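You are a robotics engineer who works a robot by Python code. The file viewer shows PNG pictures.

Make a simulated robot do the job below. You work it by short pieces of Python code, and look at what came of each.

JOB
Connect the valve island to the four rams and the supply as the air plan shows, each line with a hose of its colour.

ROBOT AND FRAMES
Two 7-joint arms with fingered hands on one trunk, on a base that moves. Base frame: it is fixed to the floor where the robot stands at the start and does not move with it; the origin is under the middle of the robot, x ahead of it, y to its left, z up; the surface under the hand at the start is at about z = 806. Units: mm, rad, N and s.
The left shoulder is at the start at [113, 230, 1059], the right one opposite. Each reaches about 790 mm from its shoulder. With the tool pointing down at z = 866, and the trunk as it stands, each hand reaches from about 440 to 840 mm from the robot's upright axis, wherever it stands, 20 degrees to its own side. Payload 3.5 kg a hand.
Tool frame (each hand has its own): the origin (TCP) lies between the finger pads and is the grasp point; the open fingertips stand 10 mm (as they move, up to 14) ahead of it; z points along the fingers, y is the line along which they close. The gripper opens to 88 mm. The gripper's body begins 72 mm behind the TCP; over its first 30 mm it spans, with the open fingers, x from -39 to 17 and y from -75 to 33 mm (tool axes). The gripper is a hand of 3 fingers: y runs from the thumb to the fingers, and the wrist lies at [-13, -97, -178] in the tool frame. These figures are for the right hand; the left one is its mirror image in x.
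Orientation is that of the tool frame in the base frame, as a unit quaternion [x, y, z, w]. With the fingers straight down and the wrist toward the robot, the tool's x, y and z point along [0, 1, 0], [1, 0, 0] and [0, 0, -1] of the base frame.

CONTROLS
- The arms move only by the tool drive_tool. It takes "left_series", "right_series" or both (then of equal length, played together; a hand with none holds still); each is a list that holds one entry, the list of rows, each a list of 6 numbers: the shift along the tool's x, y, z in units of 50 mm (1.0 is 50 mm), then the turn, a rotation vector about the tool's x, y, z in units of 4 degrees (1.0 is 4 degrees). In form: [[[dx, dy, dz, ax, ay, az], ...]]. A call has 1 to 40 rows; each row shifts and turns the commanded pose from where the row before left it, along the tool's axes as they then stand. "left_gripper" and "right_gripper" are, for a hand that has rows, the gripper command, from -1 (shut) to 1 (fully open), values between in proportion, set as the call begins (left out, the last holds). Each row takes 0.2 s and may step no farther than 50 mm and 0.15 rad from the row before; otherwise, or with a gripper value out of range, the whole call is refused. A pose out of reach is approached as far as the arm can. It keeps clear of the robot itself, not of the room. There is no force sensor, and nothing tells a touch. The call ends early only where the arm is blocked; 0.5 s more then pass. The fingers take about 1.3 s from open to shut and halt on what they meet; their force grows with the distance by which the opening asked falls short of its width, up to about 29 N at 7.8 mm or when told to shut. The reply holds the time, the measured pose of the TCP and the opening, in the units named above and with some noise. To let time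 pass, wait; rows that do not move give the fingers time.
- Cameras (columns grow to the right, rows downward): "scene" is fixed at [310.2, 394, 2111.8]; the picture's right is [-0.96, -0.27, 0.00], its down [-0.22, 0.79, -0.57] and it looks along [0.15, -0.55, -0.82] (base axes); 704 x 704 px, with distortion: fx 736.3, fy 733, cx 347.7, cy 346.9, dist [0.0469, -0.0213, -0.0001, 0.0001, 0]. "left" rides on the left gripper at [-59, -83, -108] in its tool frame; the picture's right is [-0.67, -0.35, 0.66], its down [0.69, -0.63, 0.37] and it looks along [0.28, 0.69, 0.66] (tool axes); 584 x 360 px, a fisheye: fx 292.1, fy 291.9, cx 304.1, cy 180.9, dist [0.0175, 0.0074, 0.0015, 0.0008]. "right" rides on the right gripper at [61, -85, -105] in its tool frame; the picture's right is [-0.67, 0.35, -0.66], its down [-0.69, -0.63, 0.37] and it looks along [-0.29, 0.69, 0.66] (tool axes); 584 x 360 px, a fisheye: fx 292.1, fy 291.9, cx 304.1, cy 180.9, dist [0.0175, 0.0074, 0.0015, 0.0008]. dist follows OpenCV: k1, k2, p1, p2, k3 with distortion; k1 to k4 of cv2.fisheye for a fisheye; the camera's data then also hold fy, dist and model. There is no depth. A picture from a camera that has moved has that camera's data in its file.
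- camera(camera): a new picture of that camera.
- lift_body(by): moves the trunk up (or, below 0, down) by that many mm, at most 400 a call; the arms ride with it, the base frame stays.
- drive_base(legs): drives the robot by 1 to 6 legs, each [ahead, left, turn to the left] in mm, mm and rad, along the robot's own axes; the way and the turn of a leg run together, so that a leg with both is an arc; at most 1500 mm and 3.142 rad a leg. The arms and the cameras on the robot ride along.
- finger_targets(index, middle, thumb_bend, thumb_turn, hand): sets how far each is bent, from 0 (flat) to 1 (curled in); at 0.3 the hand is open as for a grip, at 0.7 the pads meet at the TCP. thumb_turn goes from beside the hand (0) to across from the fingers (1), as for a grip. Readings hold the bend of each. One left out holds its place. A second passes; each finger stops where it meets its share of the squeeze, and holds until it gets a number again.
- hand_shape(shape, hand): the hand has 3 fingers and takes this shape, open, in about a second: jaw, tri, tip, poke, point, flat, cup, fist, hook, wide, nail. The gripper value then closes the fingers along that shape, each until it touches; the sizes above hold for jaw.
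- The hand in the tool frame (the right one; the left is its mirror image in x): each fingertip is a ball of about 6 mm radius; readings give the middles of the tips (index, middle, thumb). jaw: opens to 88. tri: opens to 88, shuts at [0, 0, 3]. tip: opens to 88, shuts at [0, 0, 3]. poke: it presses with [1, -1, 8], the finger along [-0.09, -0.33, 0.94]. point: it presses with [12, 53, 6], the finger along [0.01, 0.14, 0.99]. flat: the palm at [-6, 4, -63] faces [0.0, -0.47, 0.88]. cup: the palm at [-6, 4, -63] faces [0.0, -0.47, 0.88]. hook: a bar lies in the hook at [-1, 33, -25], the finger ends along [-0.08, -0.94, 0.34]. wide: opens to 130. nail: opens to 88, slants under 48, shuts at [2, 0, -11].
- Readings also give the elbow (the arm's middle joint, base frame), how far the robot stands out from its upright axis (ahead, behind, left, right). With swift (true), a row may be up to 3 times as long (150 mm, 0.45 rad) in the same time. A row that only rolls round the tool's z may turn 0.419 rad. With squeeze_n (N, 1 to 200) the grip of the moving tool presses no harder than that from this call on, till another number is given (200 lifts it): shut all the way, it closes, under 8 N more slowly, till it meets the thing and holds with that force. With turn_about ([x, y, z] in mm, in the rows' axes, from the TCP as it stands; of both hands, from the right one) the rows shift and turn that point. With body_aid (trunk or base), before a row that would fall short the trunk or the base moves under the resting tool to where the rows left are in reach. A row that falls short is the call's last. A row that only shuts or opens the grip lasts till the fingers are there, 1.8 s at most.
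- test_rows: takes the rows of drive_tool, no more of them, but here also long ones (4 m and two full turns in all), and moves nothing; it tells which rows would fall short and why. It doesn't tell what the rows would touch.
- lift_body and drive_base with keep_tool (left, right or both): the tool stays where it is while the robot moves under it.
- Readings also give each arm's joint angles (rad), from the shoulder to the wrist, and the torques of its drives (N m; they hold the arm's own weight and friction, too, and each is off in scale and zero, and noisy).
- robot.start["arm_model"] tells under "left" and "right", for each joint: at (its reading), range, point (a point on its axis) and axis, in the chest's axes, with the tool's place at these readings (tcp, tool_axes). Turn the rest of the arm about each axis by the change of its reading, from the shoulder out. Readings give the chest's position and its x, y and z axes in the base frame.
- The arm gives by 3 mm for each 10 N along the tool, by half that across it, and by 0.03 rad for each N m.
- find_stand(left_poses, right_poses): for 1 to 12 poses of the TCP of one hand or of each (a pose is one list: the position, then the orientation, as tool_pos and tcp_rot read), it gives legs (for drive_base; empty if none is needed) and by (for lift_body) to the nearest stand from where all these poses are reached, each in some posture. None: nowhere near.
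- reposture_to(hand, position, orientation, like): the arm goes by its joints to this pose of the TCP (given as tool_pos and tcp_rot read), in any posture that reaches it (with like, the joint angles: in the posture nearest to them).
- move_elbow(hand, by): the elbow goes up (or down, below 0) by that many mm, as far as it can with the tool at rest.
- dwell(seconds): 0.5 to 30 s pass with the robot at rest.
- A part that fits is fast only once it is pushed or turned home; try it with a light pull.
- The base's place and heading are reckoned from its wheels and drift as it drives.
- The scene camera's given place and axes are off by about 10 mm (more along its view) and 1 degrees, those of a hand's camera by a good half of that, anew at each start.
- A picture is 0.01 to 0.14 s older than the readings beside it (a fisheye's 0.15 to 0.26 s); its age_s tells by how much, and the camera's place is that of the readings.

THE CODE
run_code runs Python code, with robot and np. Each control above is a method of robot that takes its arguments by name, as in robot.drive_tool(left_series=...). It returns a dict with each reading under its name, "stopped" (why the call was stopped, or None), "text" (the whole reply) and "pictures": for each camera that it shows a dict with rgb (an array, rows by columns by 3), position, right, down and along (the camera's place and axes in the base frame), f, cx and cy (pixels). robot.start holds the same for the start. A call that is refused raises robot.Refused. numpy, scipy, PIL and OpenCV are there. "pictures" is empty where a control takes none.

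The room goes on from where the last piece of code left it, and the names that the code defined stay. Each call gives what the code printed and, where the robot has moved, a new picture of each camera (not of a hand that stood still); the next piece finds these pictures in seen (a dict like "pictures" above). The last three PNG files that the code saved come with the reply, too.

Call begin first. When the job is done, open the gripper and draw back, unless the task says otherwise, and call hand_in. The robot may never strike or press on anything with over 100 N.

Request:
begin()

```text
The code runs in /workdir/runs/start0.
clock: 0.0
left_tool_pos: [495.1, -21.8, 1156.6]
left_tcp_rot: [0.708, 0.707, 0.0, -0.001]
left_grip_width: 87.7
left_shape: jaw
left_bend: [0.3, 0.3, 0.3, 0.97]
left_fingertips: [[-5.2, 49.7, 1.6], [8.7, 50.0, 3.4], [0.3, -50.0, 0.4]]
left_joint angles: [2.595, 0.77, -1.431, 1.546, 2.337, -1.932, 1.963]
left_joint torques: [10.52, 3.44, 3.4, -2.45, -0.41, 0.0, 0.06]
left_elbow: [323.1, 262.3, 1274.7]
right_tool_pos: [384.6, -409.0, 1156.5]
right_tcp_rot: [0.707, 0.707, 0.0, -0.001]
right_grip_width: 87.7
right_shape: jaw
right_bend: [0.3, 0.3, 0.3, 0.97]
right_fingertips: [[5.3, 49.2, 2.5], [-8.8, 49.9, 2.7], [-0.5, -50.1, 1.5]]
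right_joint angles: [1.124, 2.56, -0.466, 1.885, 2.784, -1.419, 0.543]
right_joint torques: [1.23, 5.3, 3.68, -3.56, 0.01, 0.28, 0.02]
right_elbow: [17.5, -437.0, 1234.7]
trunk travel left (down, up): [-125.0, 330.0]
robot x, y, heading: [-0.6, -0.2, 0.002]
stands out: [560.0, 238.0, 318.0, 507.0]
chest position: [57.9, -3.1, 1038.9]
chest axes: [[0.9587, 0.0004, -0.2844], [0.0, 1.0, 0.0013], [0.2844, -0.0013, 0.9587]]
at 0 s; pictures: scene, right, left
```

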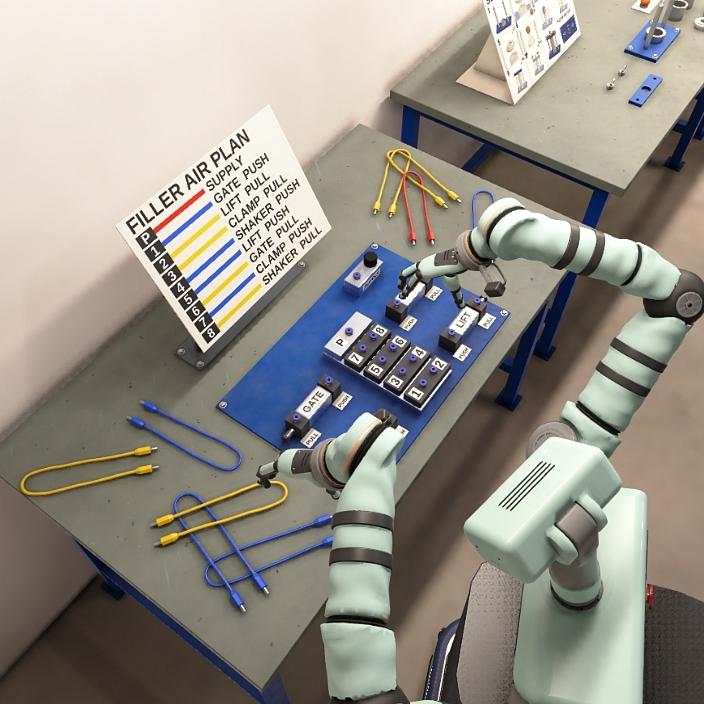

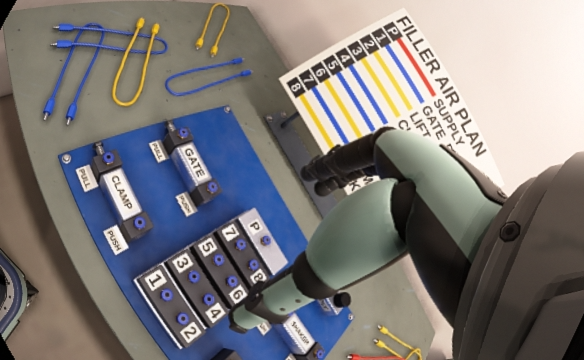

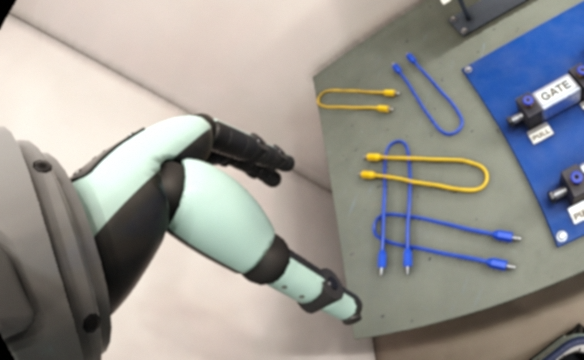

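```python
import cv2, json
from PIL import Image
s=robot.start
print(s.keys())
for k,v in s['pictures'].items():
    print(k,{a:(b if a!='rgb' else b.shape) for a,b in v.items()})
print(json.dumps(s['arm_model'],default=str))
def crop(rgb,x0,y0,x1,y1,sc,name):
    im=cv2.resize(rgb[y0:y1,x0:x1],None,fx=sc,fy=sc,interpolation=cv2.INTER_CUBIC)
    Image.fromarray(im).save(name)
sc=s['pictures']['scene']['rgb']
crop(sc,100,90,350,380,4,'a.png')
crop(sc,260,130,530,470,4,'b.png')
crop(s['pictures']['right']['rgb'],0,0,584,360,2.5,'c.png')
```

```text
dict_keys(['stopped', 'text', 'clock', 'left_tool_pos', 'left_tcp_rot', 'left_grip_width', 'left_shape', 'left_bend', 'left_fingertips', 'left_joint angles', 'left_joint torques', 'left_elbow', 'right_tool_pos', 'right_tcp_rot', 'right_grip_width', 'right_shape', 'right_bend', 'right_fingertips', 'right_joint angles', 'right_joint torques', 'right_elbow', 'trunk travel left (down, up)', 'robot x, y, heading', 'stands out', 'chest position', 'chest axes', 'pictures', 'arm_model'])
scene {'position': array([ 310.2,  394. , 2111.8]), 'right': array([-0.9635, -0.2679,  0.    ]), 'down': array([-0.2193,  0.7889, -0.5741]), 'along': array([ 0.1538, -0.5531, -0.8188]), 'f': 736.3, 'cx': 347.7, 'cy': 346.9, 'fy': 733.0, 'dist': array([ 0.0469, -0.0213, -0.0001,  0.0001,  0.    ]), 'model': 'radial', 'age_s': 0.081, 'rgb': (704, 704, 3)}
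right {'position': array([ 301.7, -347.3, 1260.9]), 'right': array([ 0.3501, -0.67  ,  0.6546]), 'down': array([-0.6298, -0.6857, -0.3649]), 'along': array([ 0.6933, -0.2846, -0.662 ]), 'f': 292.1, 'cx': 304.1, 'cy': 180.9, 'fy': 291.9, 'dist': array([0.0175, 0.0074, 0.0015, 0.0008]), 'model': 'fisheye', 'age_s': 0.198, 'rgb': (360, 584, 3)}
left {'position': array([ 412.9,  -80.8, 1262.7]), 'right': array([-0.3495, -0.6698, -0.6551]), 'down': array([-0.6302,  0.6854, -0.3646]), 'along': array([ 0.6934,  0.2854, -0.6617]), 'f': 292.1, 'cx': 304.1, 'cy': 180.9, 'fy': 291.9, 'dist': array([0.0175, 0.0074, 0.0015, 0.0008]), 'model': 'fisheye', 'age_s': 0.228, 'rgb': (360, 584, 3)}
{"left": {"at": [2.59496, 0.76952, -1.43152, 1.54619, 2.33769, -1.93173, 1.96384], "range": [[-1.15192, 2.96706], [-0.40143, 2.56563], [-2.56563, 2.56563], [0.03491, 2.51327], [-2.86234, 2.86234], [-2.86234, 2.86234], [-3.00197, 3.00197]], "point": [[36.6, 174.4, 0.3], [46.8, 230.9, 35.5], [88.5, 249.7, 113.5], [188.9, 265.3, 300.4], [213.6, 183.0, 343.1], [237.8, -6.0, 381.3], [282.1, -6.1, 348.7]], "axis": [[0.0006, -0.9557, -0.2943], [-0.8559, -0.1527, 0.4942], [-0.461, -0.2081, -0.8627], [0.8801, 0.0171, -0.4744], [-0.1248, 0.9726, -0.1964], [-0.8769, 0.3315, -0.3482], [-0.8053, 0.0013, 0.5928]], "slides": [false, false, false, false, false, false, false], "tcp": [381.6, -19.0, 238.7], "tool_axes": [[0.0004, 1.0, -0.0017], [0.9581, 0.0, 0.2864], [0.2864, -0.0017, -0.9581]]}, "right": {"at": [1.12469, 2.56005, -0.46688, 1.88426, 2.78467, -1.4193, 0.5421], "range": [[-1.15192, 2.96706], [-0.40143, 2.56563], [-2.56563, 2.56563], [0.03491, 2.51327], [-2.86234, 2.86234], [-2.86234, 2.86234], [-3.00197, 3.00197]], "point": [[36.4, -171.6, 0.7], [54.3, -235.7, 11.7], [2.3, -294.9, 55.9], [-98.9, -435.3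, 179.6], [-31.6, -442.4, 247.7], [131.6, -417.7, 350.3], [175.9, -417.8, 317.7]], "axis": [[-0.0013, -0.955, 0.2967], [-0.4289, -0.2675, -0.8629], [-0.5755, -0.6553, 0.4892], [-0.4288, 0.7512, 0.5018], [0.8399, 0.1269, 0.5278], [0.6673, -0.742, 0.0642], [0.8053, -0.0011, -0.5929]], "slides": [false, false, false, false, false, false, false], "tcp": [275.4, -405.3, 207.6], "tool_axes": [[0.0004, 1.0, -0.0013], [0.9581, 0.0, 0.2864], [0.2864, -0.0014, -0.9581]]}}
at 0 s; pictures: a.png, b.png, c.png
```

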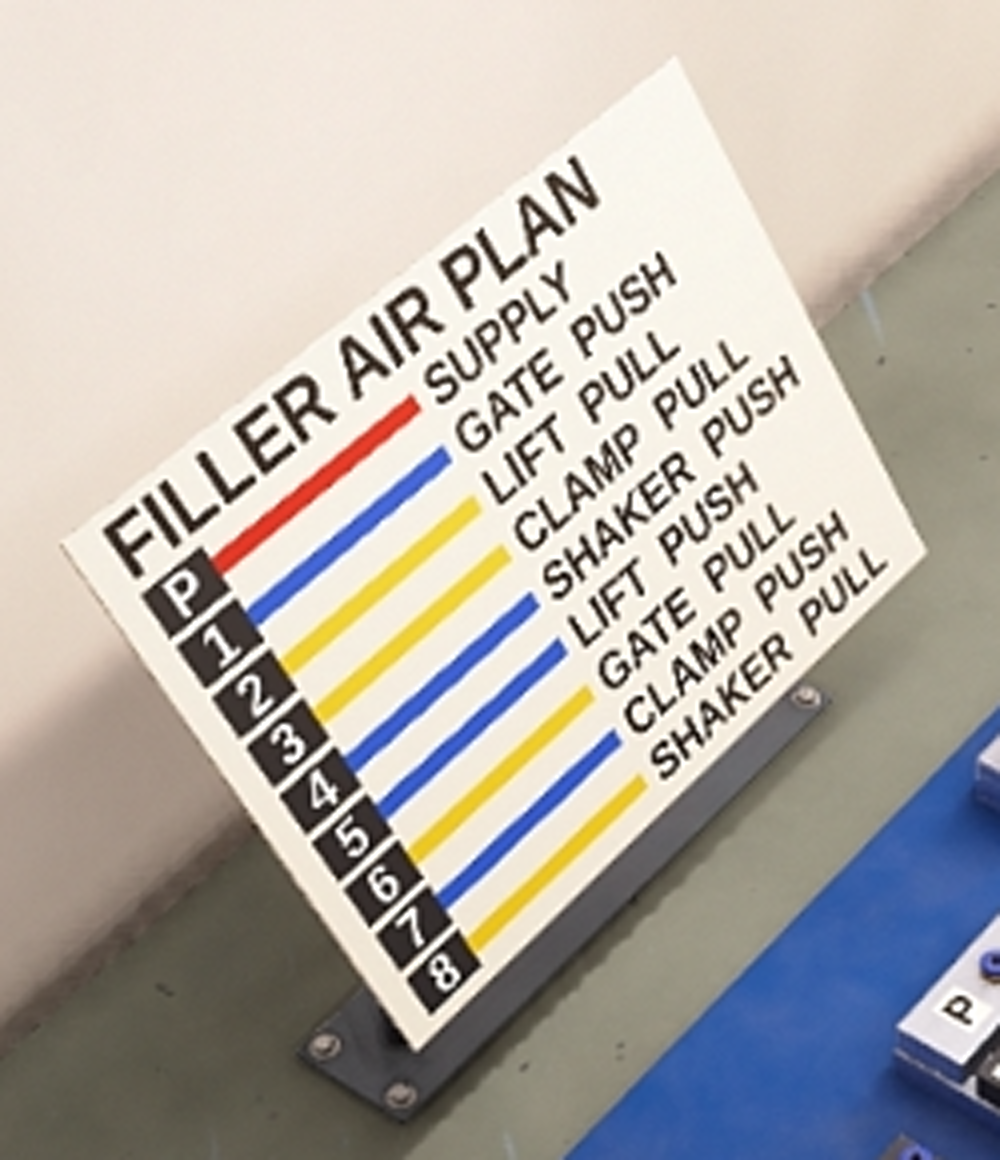

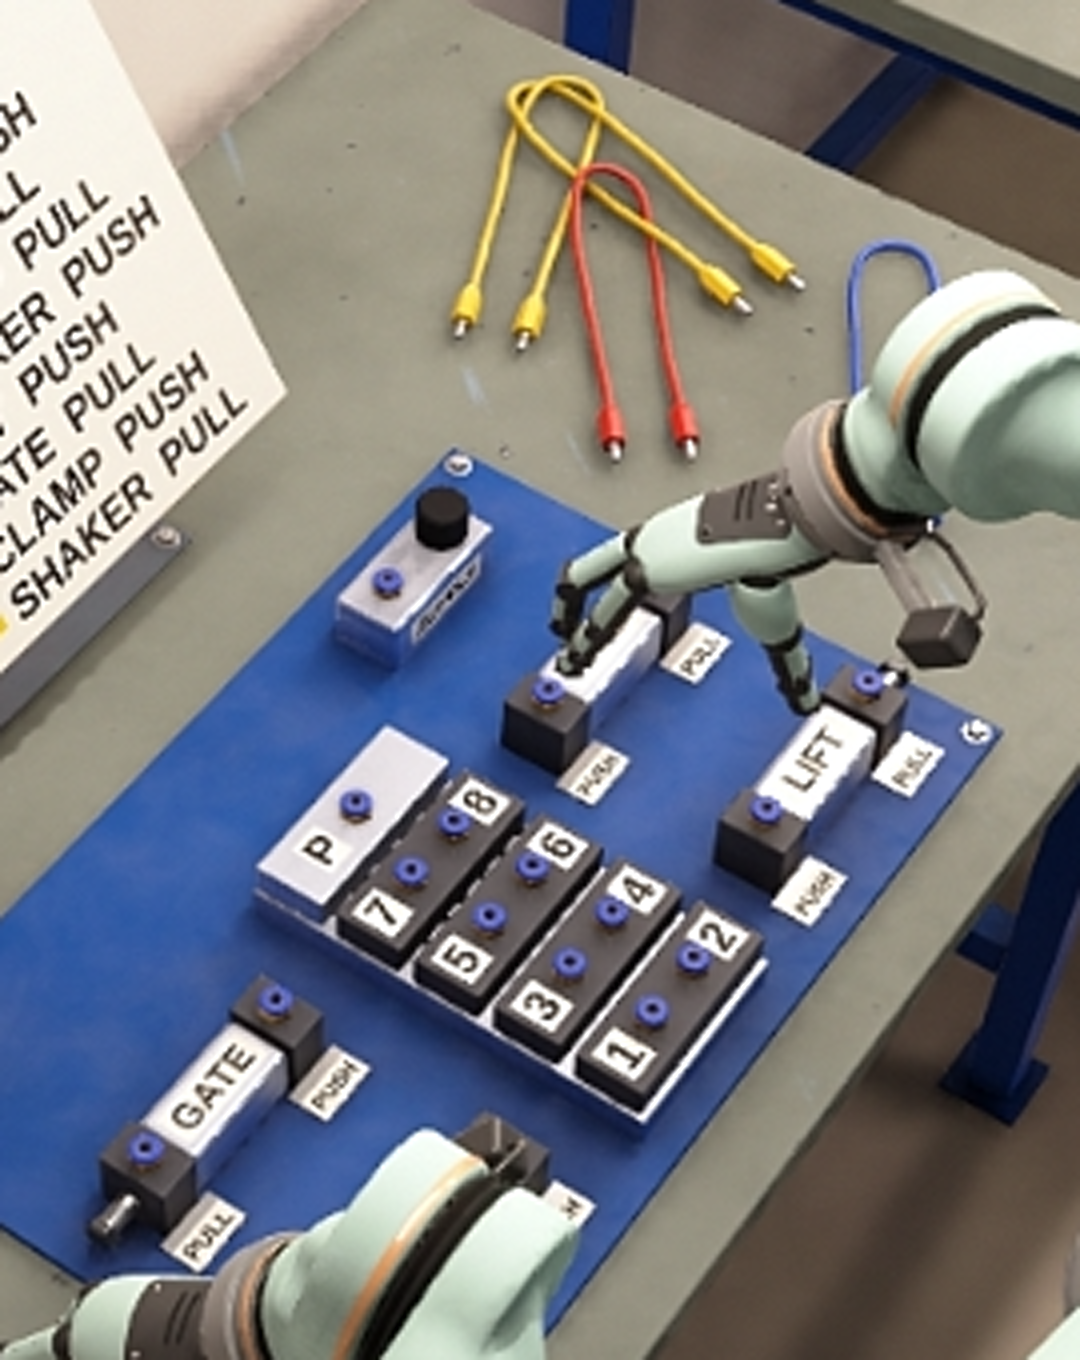

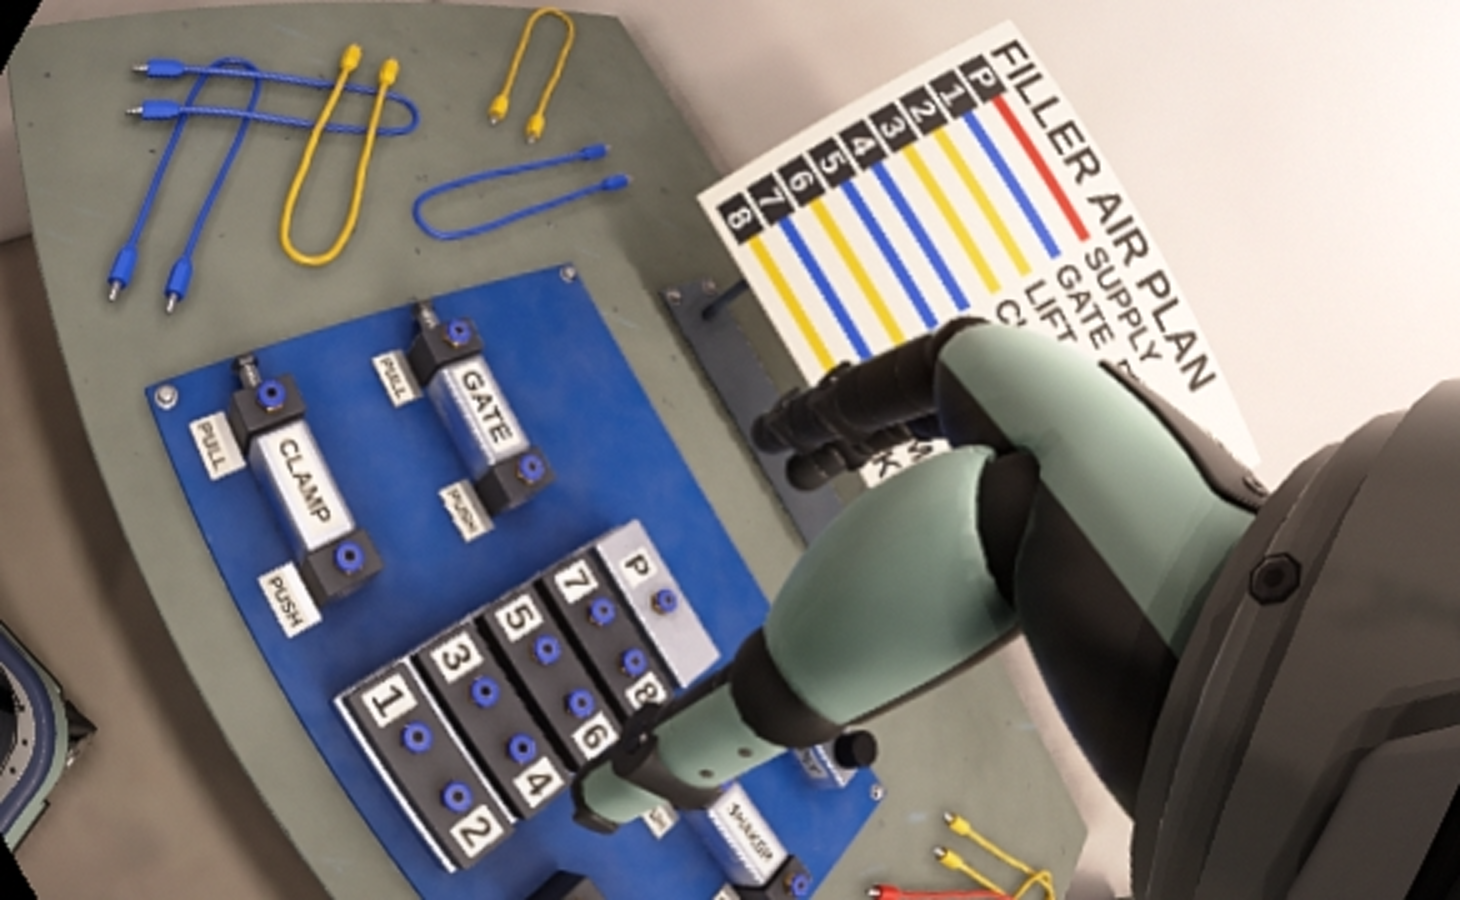

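```python
import time
lib = r'''
import numpy as np, cv2
from PIL import Image
from scipy.spatial.transform import Rotation as Rot
from scipy.optimize import least_squares
np.set_printoptions(precision=2,suppress=True,linewidth=160)
def unit(v):
    v=np.asarray(v,float); return v/np.linalg.norm(v)
def camR(p):
    M=np.array([p['right'],p['down'],p['along']]).T
    u,_,vt=np.linalg.svd(M); return u@vt
def K(p): return np.array([[p['f'],0,p['cx']],[0,p['fy'],p['cy']],[0,0,1.]])
def projc(p,Xc):
    Xc=np.atleast_2d(Xc).astype(float)
    d=p['dist']
    if p['model']=='fisheye':
        r=np.hypot(Xc[:,0],Xc[:,1])+1e-12; th=np.arctan2(r,Xc[:,2])
        td=th*(1+d[0]*th**2+d[1]*th**4+d[2]*th**6+d[3]*th**8)
        return np.stack([p['f']*td*Xc[:,0]/r+p['cx'],p['fy']*td*Xc[:,1]/r+p['cy']],1)
    x=Xc[:,0]/Xc[:,2]; y=Xc[:,1]/Xc[:,2]; r2=x*x+y*y
    k=1+d[0]*r2+d[1]*r2**2+d[4]*r2**3
    xd=x*k+2*d[2]*x*y+d[3]*(r2+2*x*x); yd=y*k+d[2]*(r2+2*y*y)+2*d[3]*x*y
    return np.stack([p['f']*xd+p['cx'],p['fy']*yd+p['cy']],1)
def proj(p,X):
    X=np.atleast_2d(np.asarray(X,float))
    return projc(p,(X-p['position'])@camR(p))
def rayc(p,uv):
    uv=np.atleast_2d(np.asarray(uv,float)); d=p['dist']
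    if p['model']=='fisheye':
        x=(uv[:,0]-p['cx'])/p['f']; y=(uv[:,1]-p['cy'])/p['fy']; td=np.hypot(x,y)+1e-12; th=td.copy()
        for _ in range(20): th=td/(1+d[0]*th**2+d[1]*th**4+d[2]*th**6+d[3]*th**8)
        return np.stack([np.sin(th)*x/td,np.sin(th)*y/td,np.cos(th)],1)
    n=cv2.undistortPoints(uv.reshape(-1,1,2),K(p),np.array(d)).reshape(-1,2)
    v=np.c_[n,np.ones(len(n))]; return v/np.linalg.norm(v,axis=1)[:,None]
def ray(p,uv): return rayc(p,uv)@camR(p).T
def onz(p,uv,z):
    v=ray(p,uv); t=(z-p['position'][2])/v[:,2]
    return p['position']+v*t[:,None]
def tri(obs):
    A=np.zeros((3,3)); b=np.zeros(3)
    for p,uv in obs:
        v=ray(p,uv)[0]; M=np.eye(3)-np.outer(v,v); A+=M; b+=M@p['position']
    X=np.linalg.solve(A,b)
    r=least_squares(lambda X:np.concatenate([proj(p,X)[0]-uv for p,uv in obs]),X)
    return r.x,r.fun
def crop(rgb,x0,y0,x1,y1,sc,name=None):
    im=cv2.resize(rgb[y0:y1,x0:x1],None,fx=sc,fy=sc,interpolation=cv2.INTER_CUBIC)
    if name: Image.fromarray(im).save(name)
    return im
def ortho(p,x0,x1,y0,y1,z,sc=2,name=None,grid=50):
    # top view: up = +x, right = -y
    H=int((x1-x0)*sc); W=int((y1-y0)*sc)
    xs=x1-np.arange(H)/sc; ys=y1-np.arange(W)/sc
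    X,Y=np.meshgrid(xs,ys,indexing='ij')
    uv=proj(p,np.stack([X.ravel(),Y.ravel(),np.full(X.size,z)],1)).astype(np.float32)
    im=cv2.remap(p['rgb'],uv[:,0].reshape(H,W),uv[:,1].reshape(H,W),cv2.INTER_CUBIC)
    if grid:
        for x in np.arange(np.ceil(x0/grid)*grid,x1+.1,grid):
            r=int(round((x1-x)*sc)); cv2.putText(im,str(int(x)),(2,r-2),0,0.4,(255,255,255),1)
            for y in np.arange(np.ceil(y0/grid)*grid,y1+.1,grid):
                c=int(round((y1-y)*sc)); cv2.drawMarker(im,(c,r),(255,255,255),cv2.MARKER_CROSS,5,1)
        for y in np.arange(np.ceil(y0/grid)*grid,y1+.1,grid):
            c=int(round((y1-y)*sc)); cv2.putText(im,str(int(y)),(c-12,12),0,0.4,(255,255,255),1)
    if name: Image.fromarray(im).save(name)
    return im
'''
open('lib1.py','w').write(lib); exec(lib)
P0=s['pictures']
ortho(P0['scene'],250,1000,-1050,450,806,1.0,'a.png',100)
for n,uvs,uvr in [('1',(652,1010),(418,738)),('2',(692,958),(457,796)),('7',(410,870),(600,611)),('P',(355,803),(665,600)),('gpush',(274,999),(531,466)),('gpull',(146,1148),(458,331))]:
    a=np.array(uvs)/4+[260,130]-0.375; b=np.array(uvr)/2.5-0.3
    print(n,tri([(P0['scene'],a),(P0['right'],b)]))
```

```text
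1 (array([ 383.55, -432.31,  825.75]), array([-1.95, -1.31, -1.37,  1.04]))
2 (array([ 369.99, -472.08,  821.46]), array([-1.74, -1.13, -1.18,  0.97]))
7 (array([ 524.11, -480.73,  835.67]), array([-1.11, -2.27, -1.96,  0.41]))
P (array([ 563.62, -515.81,  837.48]), array([-0.87, -2.77, -2.39,  0.21]))
gpush (array([ 571.11, -383.02,  836.42]), array([-1.44, -2.47, -2.32,  0.53]))
gpull (array([ 607.55, -280.77,  837.35]), array([-1.68, -2.46, -2.58,  0.59]))
at 0 s; pictures: a.png
```

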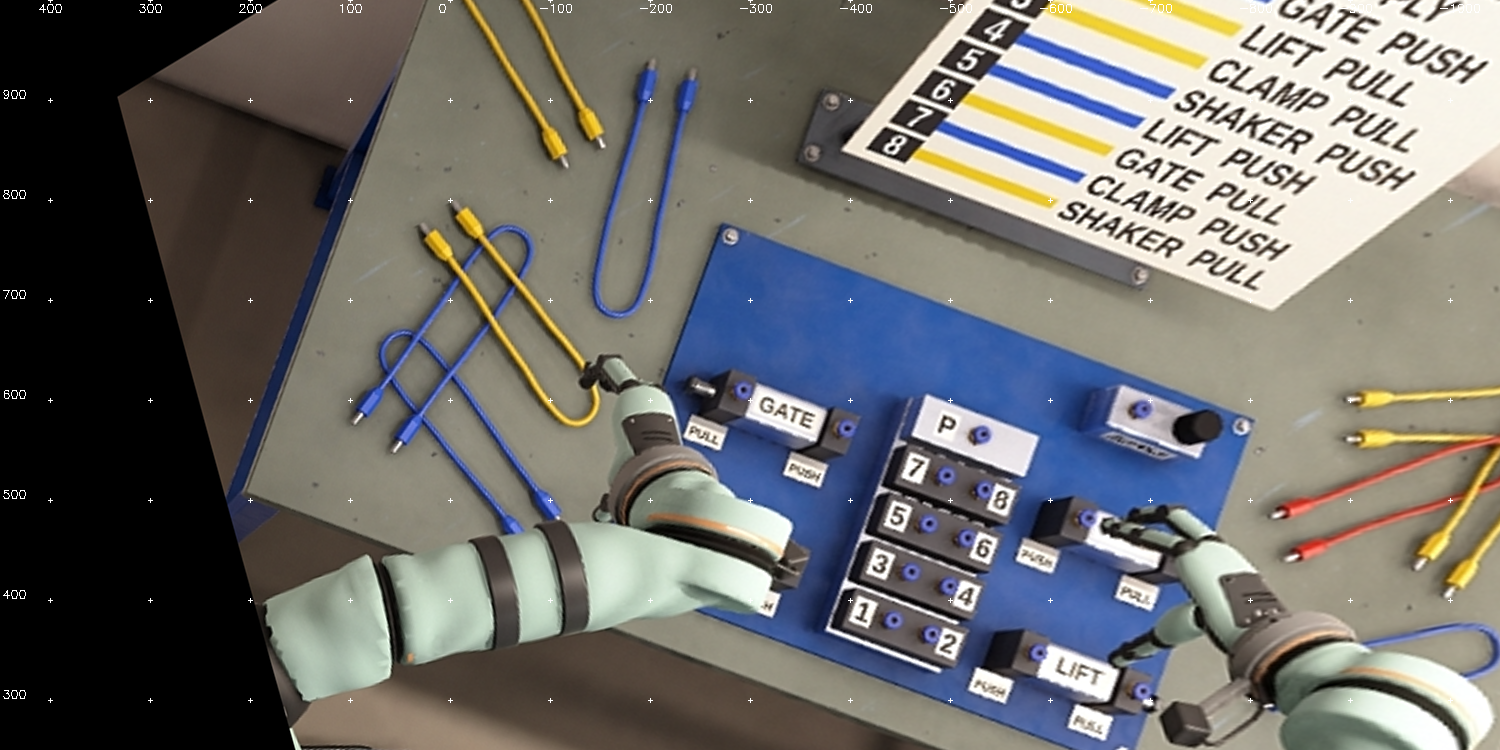

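```python
lib2 = r'''
AM=robot.start['arm_model']
ST={'r':robot.start}
LOG=[]
def upd(r):
    if 'left_tool_pos' in r: ST['r']=r
    return r
def pose(h,r=None):
    r=r or ST['r']
    return np.array(r[h+'_tool_pos'],float),Rot.from_quat(r[h+'_tcp_rot']).as_matrix()
def chest(r=None):
    r=r or ST['r']
    A=np.array(r['chest axes'],float).T; u,_,vt=np.linalg.svd(A)
    return np.array(r['chest position'],float),u@vt
def rodr(a,t):
    x,y,z=a; Kk=np.array([[0,-z,y],[z,0,-x],[-y,x,0]]); return np.eye(3)+np.sin(t)*Kk+(1-np.cos(t))*Kk@Kk
MOD={}
for h in AM:
    m=AM[h]; A=np.array(m['tool_axes']).T; u,_,vt=np.linalg.svd(A)
    MOD[h]=dict(at=np.array(m['at']),rng=np.array(m['range']),pt=np.array(m['point']),ax=np.array([unit(a) for a in m['axis']]),tcp=np.array(m['tcp']),R=u@vt)
def fkc(h,q):
    m=MOD[h]; R=np.eye(3); t=np.zeros(3); pts=[]; axs=[]
    for i in range(7):
        p=R@m['pt'][i]+t; a=R@m['ax'][i]; pts.append(p); axs.append(a)
        Ri=rodr(a,q[i]-m['at'][i]); R=Ri@R; t=Ri@(t-p)+p
    return R@m['tcp']+t,R@m['R'],np.array(pts),np.array(axs)
def fk(h,q,ch=None):
    cp,cR=ch or chest(); p,R,pts,axs=fkc(h,q)
    return cR@p+cp,cR@R,pts@cR.T+cp
def rotvec(R):
    return cv2.Rodrigues(np.ascontiguousarray(R))[0].ravel()
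def ik(h,p,R,q0,ch=None,it=60,margin=0.05,null=0.0):
    cp,cR=ch or chest(); p=cR.T@(np.asarray(p,float)-cp); R=cR.T@R
    m=MOD[h]; lo=m['rng'][:,0]+margin; hi=m['rng'][:,1]-margin; q=np.clip(np.array(q0,float),lo,hi); mid=(lo+hi)/2
    for k in range(it):
        pp,RR,pts,axs=fkc(h,q)
        e=np.r_[(p-pp)/300,rotvec(R@RR.T)]
        if np.linalg.norm(e)<1e-3 and (null==0 or k>it//2): break
        J=np.r_[np.cross(axs,pp-pts).T/300,axs.T]
        free=np.ones(7,bool)
        for _ in range(3):
            Jf=J*free
            Ji=Jf.T@np.linalg.inv(Jf@Jf.T+0.002*np.eye(6)); dq=Ji@e
            if null and k<it//2: dq+=null*free*((np.eye(7)-Ji@Jf)@(-((q-mid)/(hi-mid))**5))
            bad=((q<=lo+1e-9)&(dq<0))|((q>=hi-1e-9)&(dq>0))
            if not bad.any(): break
            free&=~bad
        n=np.abs(dq).max()
        if n>0.4: dq*=0.4/n
        q=np.clip(q+dq,lo,hi)
    pp,RR,pts,axs=fkc(h,q)
    return q,np.linalg.norm(p-pp),np.linalg.norm(rotvec(R@RR.T))
def Rz(d): return rodr([0,0,1],np.radians(d))
def Ry(d): return rodr([0,1,0],np.radians(d))
def Rx(d): return rodr([1,0,0],np.radians(d))
RD=np.array([[0,1,0],[1,0,0],[0,0,-1.]]).T
def interp(p0,R0,p1,R1,step=30,rstep=0.12,n=None):
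    rv=rotvec(R0.T@R1)
    if n is None: n=max(1,int(np.ceil(max(np.linalg.norm(p1-p0)/step,np.linalg.norm(rv)/rstep))))
    return [(p0+(p1-p0)*k/n,R0@Rot.from_rotvec(rv*k/n).as_matrix()) for k in range(1,n+1)]
def mkrows(p0,R0,path):
    rows=[]
    for p,R in path:
        rows.append(list(map(float,np.r_[R0.T@(p-p0)/50,rotvec(R0.T@R)/np.radians(4)]))); p0,R0=p,R
    return rows
def plan(h,wps,step=30,rstep=0.12,start=None):
    p0,R0=start or pose(h); path=[]; p,R=p0,R0
    for w in wps:
        p1=np.array(w[0],float); R1=R if w[1] is None else w[1]
        path+=interp(p,R,p1,R1,step,rstep); p,R=p1,R1
    return mkrows(p0,R0,path),(p,R)
def drive(h,rows,**kw):
    g=kw.pop('grip',None)
    if g is not None: kw[h+'_gripper']=float(g)
    for i in range(0,len(rows),40):
        r=upd(robot.drive_tool(**{h+'_series':[rows[i:i+40]]},**kw))
        if r['stopped']: print('STOPPED',r['stopped']); break
    return r
def move(h,wps,step=30,rstep=0.12,quiet=False,**kw):
    rows,(p,R)=plan(h,wps,step,rstep)
    r=drive(h,rows,**kw)
    pp,RR=pose(h)
    if not quiet: print(h,'at',pp,'err',pp-p,'rot err deg',np.degrees(rotvec(RR@R.T)),'w',r[h+'_grip_width'])
    return r
def test(h,wps,step=30,rstep=0.12):
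    rows,_=plan(h,wps,step,rstep)
    if len(rows)>40: rows,_=plan(h,wps,step*3,rstep*3)
    return robot.test_rows(**{h+'_series':[rows]})['text']
def Q(h): return np.array(ST['r'][h+'_joint angles'])
'''
open('lib2.py','w').write(lib2); exec(lib2)
for h in ['left','right']:
    p,R,pts=fk(h,Q(h)); print(h,p,pose(h)[0]); print(pts)
r=robot.camera(camera='right'); print(r.keys()); print(r['text'])
print(test('right',[([384,-409,1000],None)]))
```

```text
left [ 491.77  -22.09 1159.55] [ 495.1  -21.8 1156.6]
[[  93.07  171.31 1029.01]
 [ 112.86  227.77 1059.93]
 [ 175.01  246.53 1122.88]
 [ 324.39  262.03 1273.55]
 [ 360.21  179.72 1307.43]
 [ 394.29   -9.29 1337.08]
 [ 427.53   -9.35 1293.26]]
right [ 381.05 -408.33 1158.92] [ 384.6 -409.  1156.5]
[[  93.   -174.69 1028.99]
 [ 113.28 -238.8  1034.35]
 [  76.02 -298.07 1091.46]
 [  14.26 -438.63 1238.71]
 [  98.18 -445.69 1284.8 ]
 [ 283.83 -420.87 1336.64]
 [ 317.02 -420.94 1292.78]]
dict_keys(['stopped', 'text', 'taken', 'pictures'])
taken
every row is in reach
right fingertips at the last pose, as now bent (base frame): [[432.0, -402.0, 999.0], [433.0, -416.0, 998.0], [333.0, -407.0, 1000.0]]
at 0 s; pictures: scene
```

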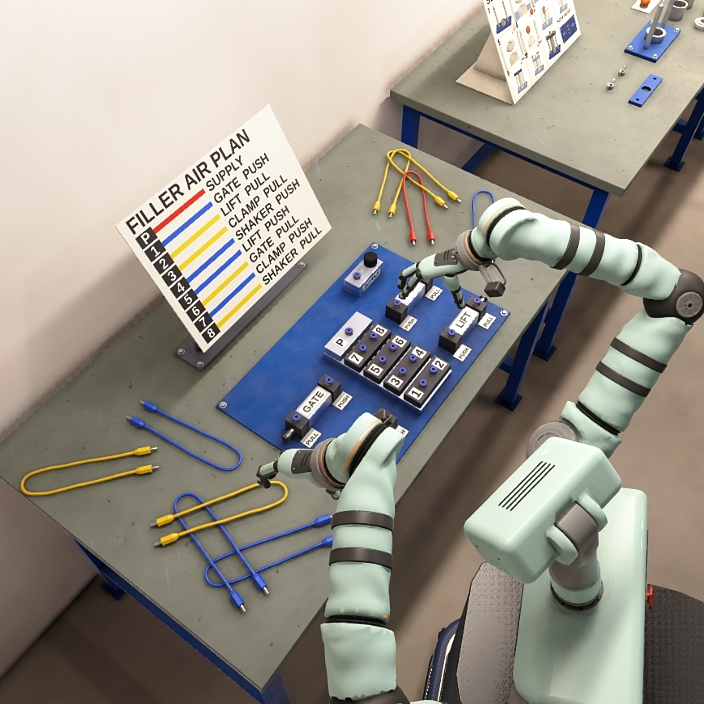

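```python
r=upd(robot.drive_base(legs=[[0,0,-0.349],[0,-285,0]]))
print(r['text'])
```

```text
clock: 3.7
left_tool_pos: [357.1, -459.4, 1156.6]
left_tcp_rot: [0.821, 0.571, 0.001, -0.001]
left_grip_width: 87.7
left_shape: jaw
left_bend: [0.3, 0.3, 0.3, 0.97]
left_fingertips: [[-5.2, 49.7, 1.6], [8.7, 50.0, 3.4], [0.3, -50.0, 0.4]]
left_joint angles: [2.595, 0.77, -1.431, 1.545, 2.339, -1.932, 1.963]
left_joint torques: [10.0, 3.79, 3.54, -2.62, -0.46, 0.0, 0.08]
left_elbow: [296.2, -131.5, 1275.7]
right_tool_pos: [120.2, -781.6, 1155.9]
right_tcp_rot: [0.821, 0.571, 0.0, -0.001]
right_grip_width: 87.8
right_shape: jaw
right_bend: [0.3, 0.3, 0.3, 0.97]
right_fingertips: [[5.3, 49.2, 2.5], [-8.8, 49.9, 2.7], [-0.5, -50.1, 1.5]]
right_joint angles: [1.124, 2.56, -0.466, 1.885, 2.786, -1.419, 0.543]
right_joint torques: [0.81, 5.53, 3.71, -3.58, -0.05, 0.3, 0.0]
right_elbow: [-237.3, -679.8, 1240.2]
trunk travel left (down, up): [-125.0, 330.0]
robot x, y, heading: [-101.1, -267.6, -0.356]
stands out: [559.0, 265.0, 318.0, 507.0]
chest position: [-44.2, -286.9, 1040.5]
chest axes: [[0.8993, -0.3324, -0.2844], [0.347, 0.9379, 0.0012], [0.2663, -0.0998, 0.9587]]
at 4 s; pictures: scene, right, left
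```

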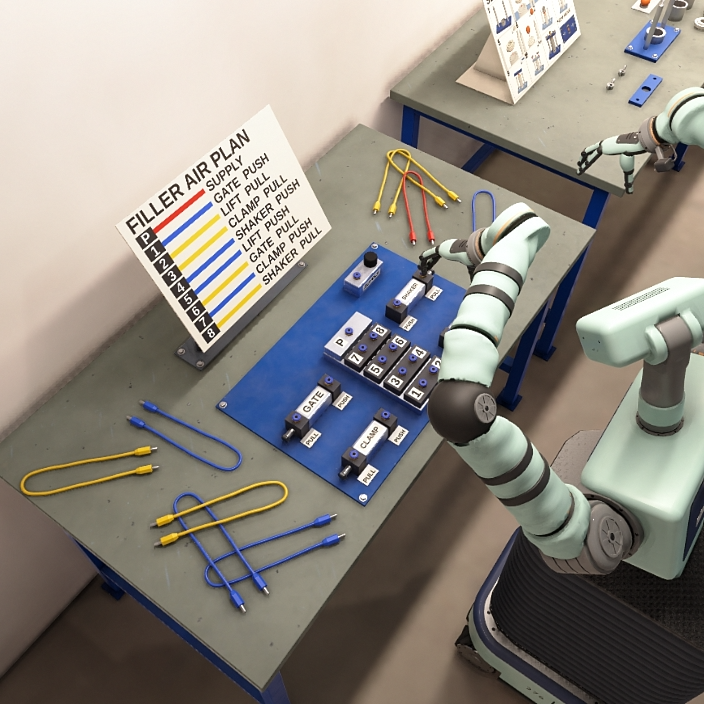

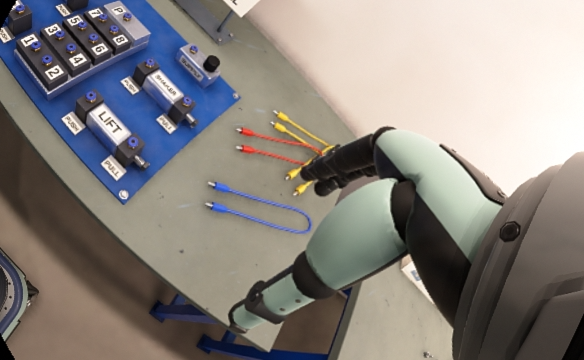

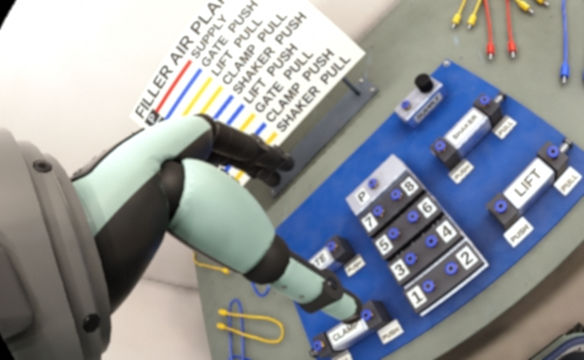

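```python
lib3 = r'''
WF={'o':np.array([-101.1,-267.6,0.]),'yaw':-0.356}
def WR(): return rodr([0,0,1],WF['yaw'])
def pose(h,r=None):
    r=r or ST['r']
    return WR().T@(np.array(r[h+'_tool_pos'],float)-WF['o']),WR().T@Rot.from_quat(r[h+'_tcp_rot']).as_matrix()
def chest(r=None):
    r=r or ST['r']
    A=np.array(r['chest axes'],float).T; u,_,vt=np.linalg.svd(A)
    return WR().T@(np.array(r['chest position'],float)-WF['o']),WR().T@u@vt
def tobase(p,R):
    return list(map(float,WR()@p+WF['o'])),list(map(float,Rot.from_matrix(WR()@R).as_quat()))
def picW(p):
    q=dict(p); q['position']=WR().T@(p['position']-WF['o'])
    for k in ['right','down','along']: q[k]=WR().T@p[k]
    return q
'''
open('lib3.py','w').write(lib3); exec(lib3)
for i in range(5):
    r=upd(robot.dwell(seconds=0.5)); pc=robot.camera(camera='right')['pictures']['right']
    p,R=pose('right'); c=picW(pc)
    print(r['right_tool_pos'],r['right_tcp_rot'],pc['position'],R.T@(c['position']-p),np.degrees(rotvec(R.T@camR(c))))
print(pose('left'),pose('right'))
print(test('left',[([520,330,1100],RD)]))
print(test('right',[([520,-150,1080],RD)]))
```

```text
[120.1, -782.1, 1155.6] [0.821, 0.571, 0.001, -0.002] [  63.  -695.8 1260.9] [  61.45  -83.79 -104.88] [-41.72  46.85 130.71]
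[120.1, -782.0, 1155.6] [0.821, 0.571, 0.0, -0.001] [  63.1 -695.7 1260.9] [  61.19  -83.64 -105.09] [-41.56  46.87 130.81]
[120.1, -782.0, 1155.7] [0.821, 0.571, 0.0, -0.001] [  63.1 -695.6 1260.9] [  61.29  -83.68 -104.99] [-41.56  46.87 130.8 ]
[120.1, -781.9, 1155.7] [0.821, 0.571, 0.0, -0.001] [  63.1 -695.6 1260.9] [  61.19  -83.64 -104.99] [-41.56  46.87 130.8 ]
[120.1, -781.9, 1155.7] [0.821, 0.571, 0.0, -0.001] [  63.1 -695.6 1260.9] [  61.19  -83.64 -104.99] [-41.56  46.87 130.8 ]
(array([ 496.29,  -20.3 , 1156.5 ]), array([[-0.,  1., -0.],
       [ 1.,  0.,  0.],
       [ 0., -0., -1.]])) (array([ 386.58, -404.96, 1155.7 ]), array([[-0.,  1., -0.],
       [ 1.,  0.,  0.],
       [ 0., -0., -1.]]))
every row is in reach
left fingertips at the last pose, as now bent (base frame): [[545.0, -159.0, 1099.0], [551.0, -146.0, 1098.0], [454.0, -120.0, 1100.0]]
every row is in reach
right fingertips at the last pose, as now bent (base frame): [[381.0, -600.0, 1079.0], [377.0, -614.0, 1078.0], [287.0, -571.0, 1080.0]]
at 6 s; pictures: scene
```

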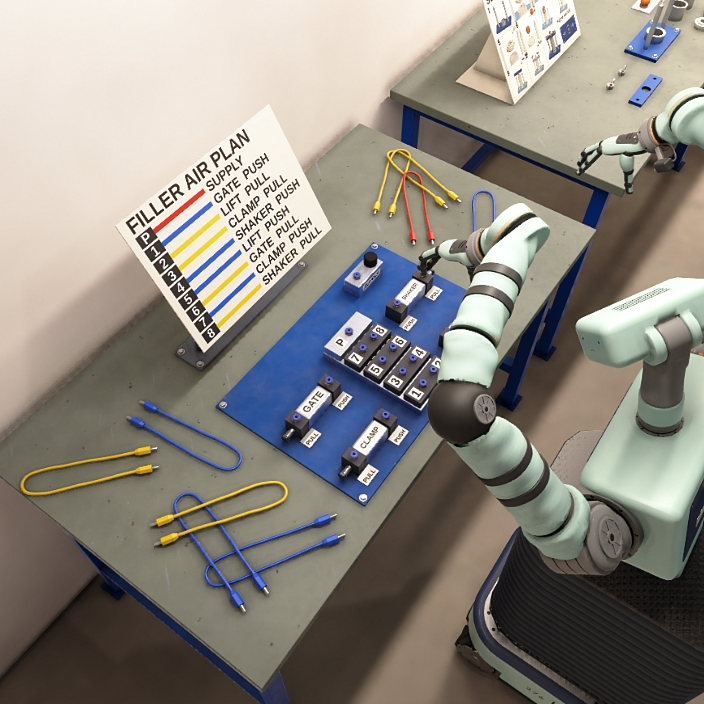

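```python
SH=[]
def snap(h,tag='',dw=0.5):
    r=upd(robot.dwell(seconds=dw)); c=picW(robot.camera(camera=h)['pictures'][h])
    c['tp'],c['tR']=pose(h); c['tag']=tag; c['h']=h; c['q']=Q(h); c['tips']=np.array(r[h+'_fingertips']); c['id']=len(SH); SH.append(c); return c
move('left',[([520,330,1100],RD)])
r=move('right',[([520,-130,1060],RD)])
print(r['text'])
cr=snap('right'); cl=snap('left')
crop(cr['rgb'],0,0,584,360,2.5,'a.png');crop(cl['rgb'],0,0,584,360,2.5,'b.png');
```

```text
left at [ 520.11  332.84 1100.2 ] err [0.11 2.84 0.2 ] rot err deg [0.16 0.03 0.03] w 87.6
right at [ 517.51 -130.73 1061.7 ] err [-2.49 -0.73  1.7 ] rot err deg [-0.03  0.16  0.03] w 87.8
clock: 13.8
left_tool_pos: [501.2, -137.4, 1100.1]
left_tcp_rot: [0.821, 0.571, 0.0, 0.0]
left_grip_width: 87.6
left_shape: jaw
left_bend: [0.3, 0.3, 0.3, 0.97]
left_fingertips: [[-5.2, 49.7, 1.6], [8.7, 50.0, 3.4], [0.3, -50.0, 0.4]]
left_joint angles: [2.201, 1.726, -1.319, 1.883, 2.196, -1.733, 1.213]
left_joint torques: [7.75, -1.05, 4.04, -1.28, -0.24, 0.17, 0.08]
left_elbow: [267.4, 130.0, 1164.9]
right_tool_pos: [338.4, -570.5, 1061.7]
right_tcp_rot: [0.821, 0.571, -0.001, -0.001]
right_grip_width: 87.8
right_shape: jaw
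right_bend: [0.3, 0.3, 0.3, 0.97]
right_fingertips: [[5.3, 49.2, 2.5], [-8.8, 49.9, 2.7], [-0.5, -50.1, 1.5]]
right_joint angles: [1.902, 1.131, -0.867, 2.005, 2.161, -2.217, 2.035]
right_joint torques: [12.17, 3.17, 4.96, -1.43, -0.27, -0.12, 0.03]
right_elbow: [94.6, -768.6, 1132.7]
right joints allow a turn about the tool's z of: [1.396, -1.745]
trunk travel left (down, up): [-125.0, 330.0]
robot x, y, heading: [-101.0, -267.4, -0.356]
stands out: [583.0, 265.0, 569.0, 473.0]
chest position: [-43.8, -285.7, 1038.1]
chest axes: [[0.8987, -0.3326, -0.286], [0.3469, 0.9379, -0.0006], [0.2684, -0.0987, 0.9582]]
at 15 s; pictures: scene, right, left, a.png, b.png
```

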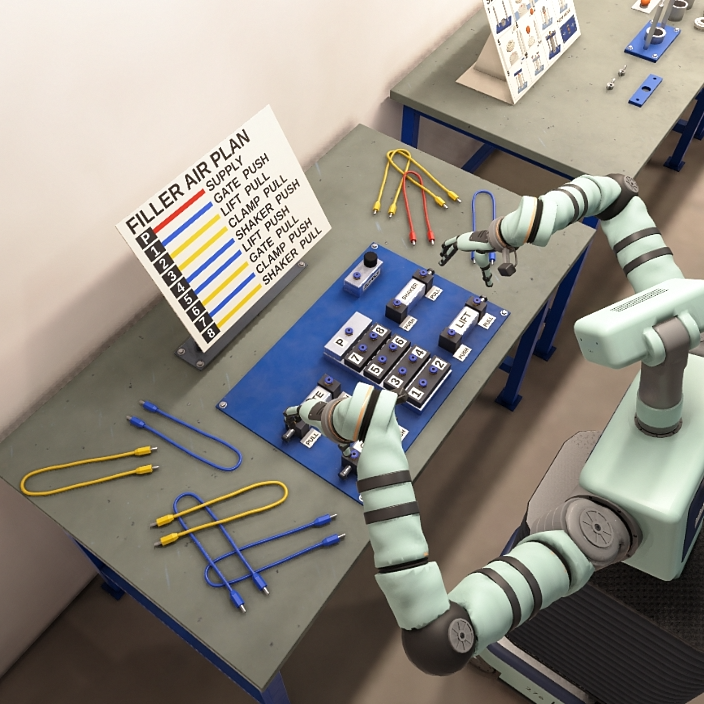

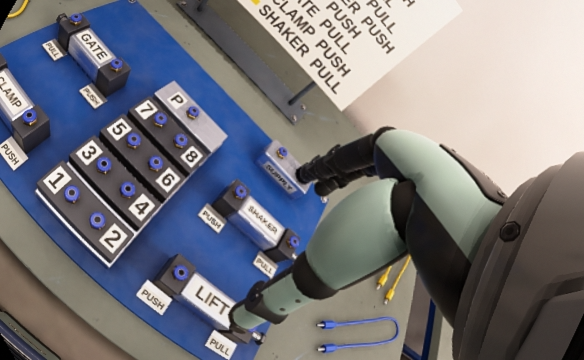

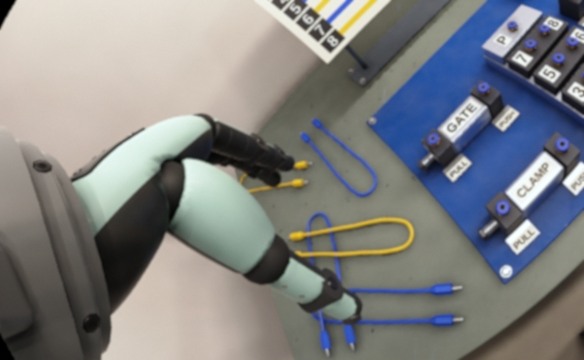

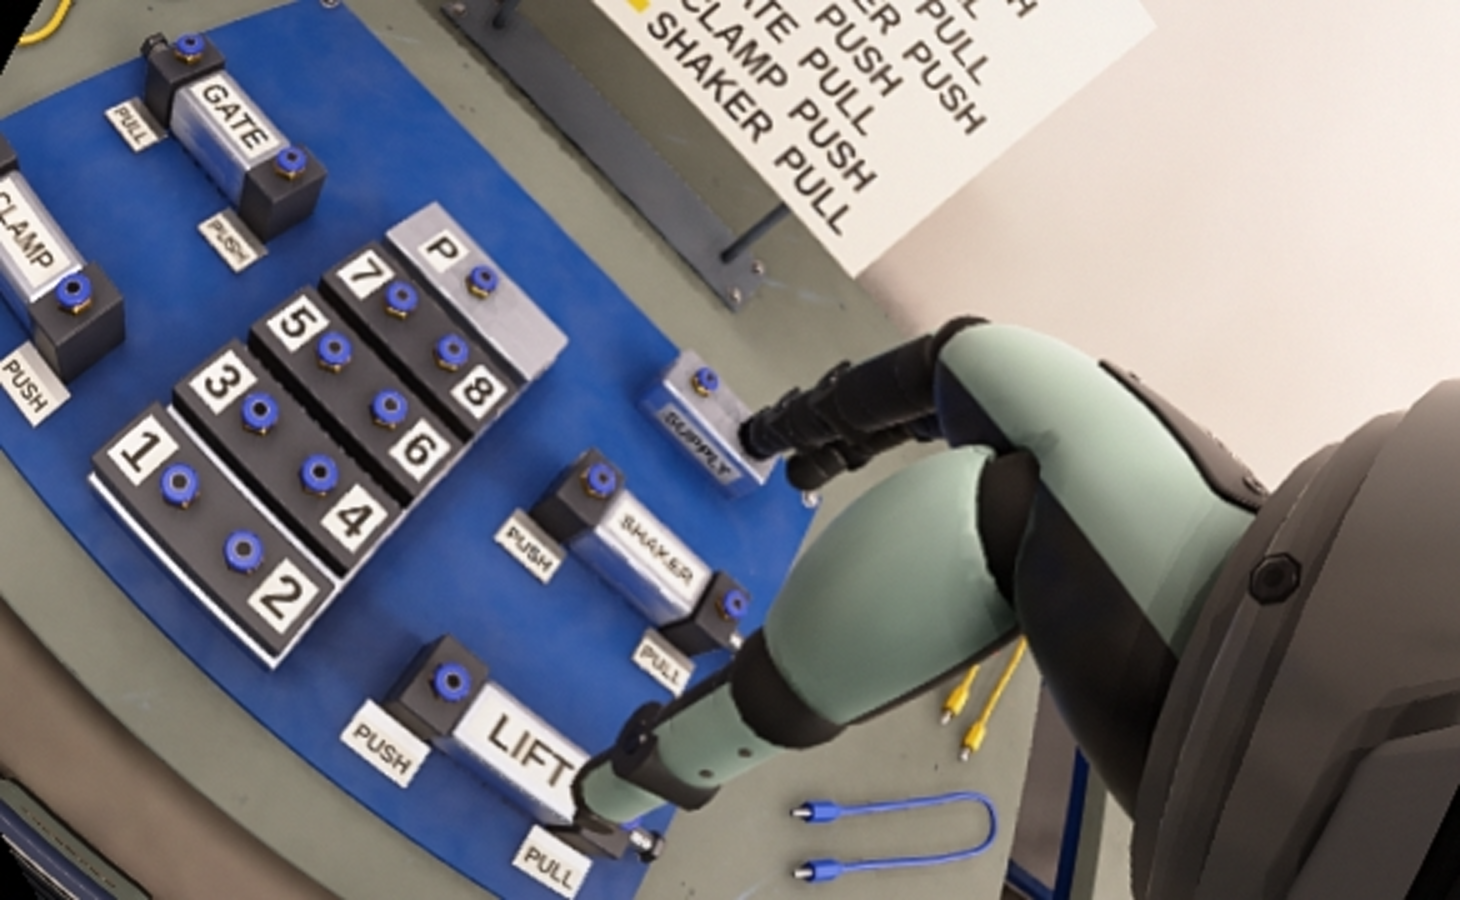

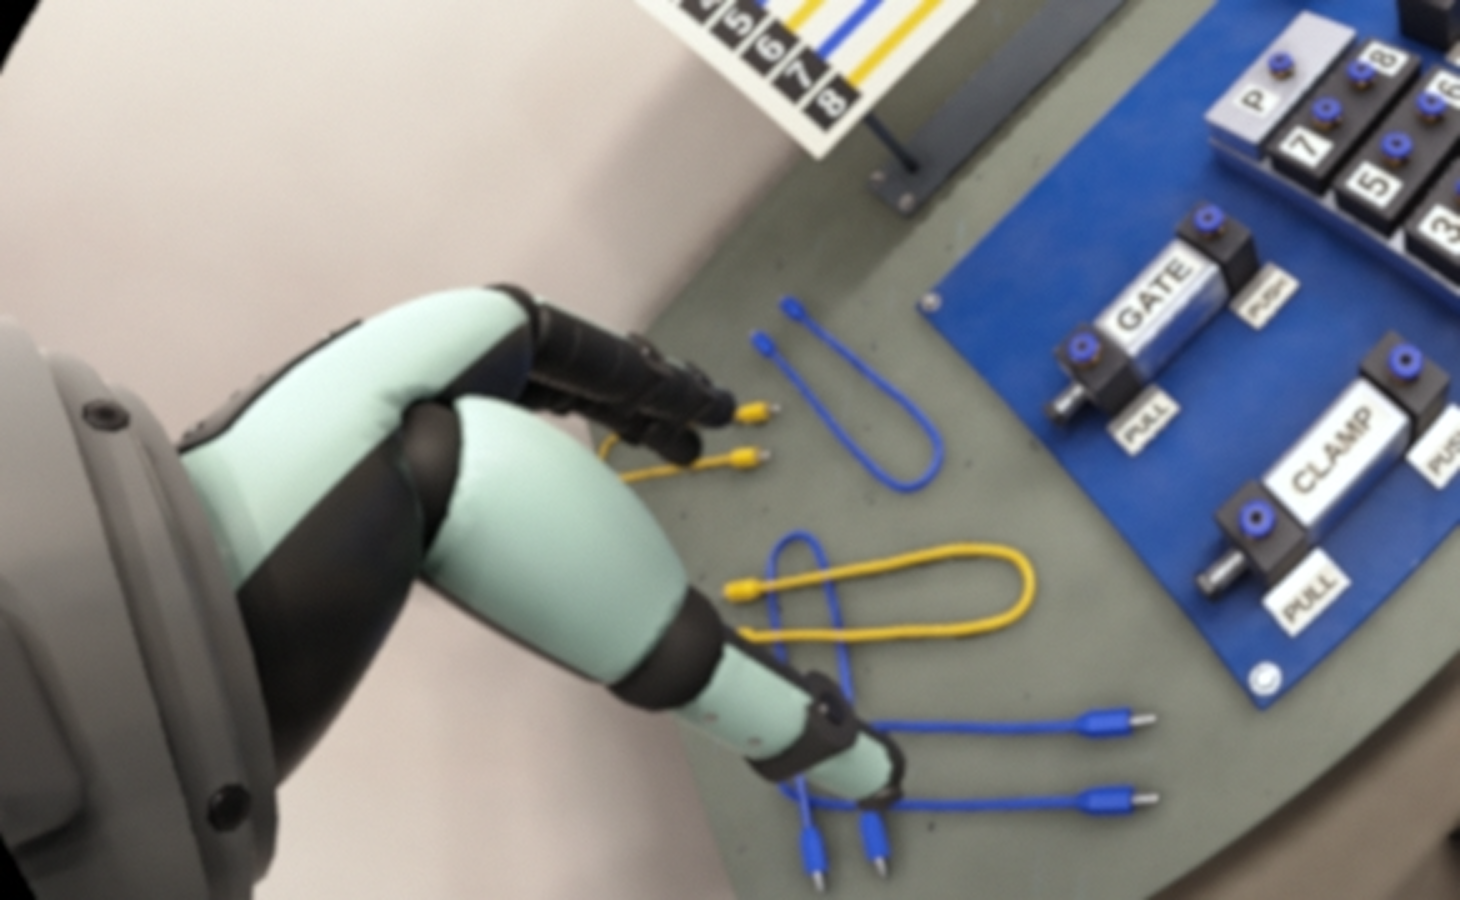

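```python
views=[([600,-100,1000],RD),([560,-60,960],Rz(30)@RD),([640,-20,980],Rz(20)@Ry(20)@RD),([560,40,980],Rz(-15)@RD),([600,-120,950],Rx(25)@RD),([560,-200,980],Rz(-25)@Rx(10)@RD),([640,-170,960],Rz(50)@Ry(10)@RD),([560,-100,1000],Rz(10)@Rx(40)@RD)]
VR=[cr]
for v in views:
    t=test('right',[v]).split('\n')[0]
    if 'every row' not in t: print(t); continue
    move('right',[v]); VR.append(snap('right'))
def tile(ims,n,name):
    h=max(i.shape[0] for i in ims); w=max(i.shape[1] for i in ims)
    rows=(len(ims)+n-1)//n; T=np.zeros((rows*h,n*w,3),np.uint8)
    for k,i in enumerate(ims): T[k//n*h:k//n*h+i.shape[0],k%n*w:k%n*w+i.shape[1]]=i
    Image.fromarray(T).save(name)
tile([c['rgb'] for c in VR],3,'a.png')
```

```text
right at [ 600.74  -97.76 1000.4 ] err [0.74 2.24 0.4 ] rot err deg [0.04 0.25 0.03] w 88.0
right at [559.49 -59.43 959.3 ] err [-0.51  0.57 -0.7 ] rot err deg [ 0.25 -0.33  0.05] w 88.0
right at [640.64 -20.29 981.3 ] err [ 0.64 -0.29  1.3 ] rot err deg [-0.14  0.08  0.25] w 88.0
right at [560.01  41.05 979.5 ] err [ 0.01  1.05 -0.5 ] rot err deg [ 0.33 -0.15 -0.24] w 88.0
right at [ 602.   -122.68  948.8 ] err [ 2.   -2.68 -1.2 ] rot err deg [ 0.58 -0.03 -0.08] w 88.0
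right at [ 560.35 -198.02  980.1 ] err [0.35 1.98 0.1 ] rot err deg [-0.13  0.13 -0.01] w 88.0
right at [ 640.37 -170.19  959.9 ] err [ 0.37 -0.19 -0.1 ] rot err deg [-0.09 -0.08  0.02] w 88.0
right at [ 558.93  -99.22 1000.6 ] err [-1.07  0.78  0.6 ] rot err deg [ 0.21 -0.04 -0.25] w 88.0
at 34 s; pictures: scene, right, a.png
```

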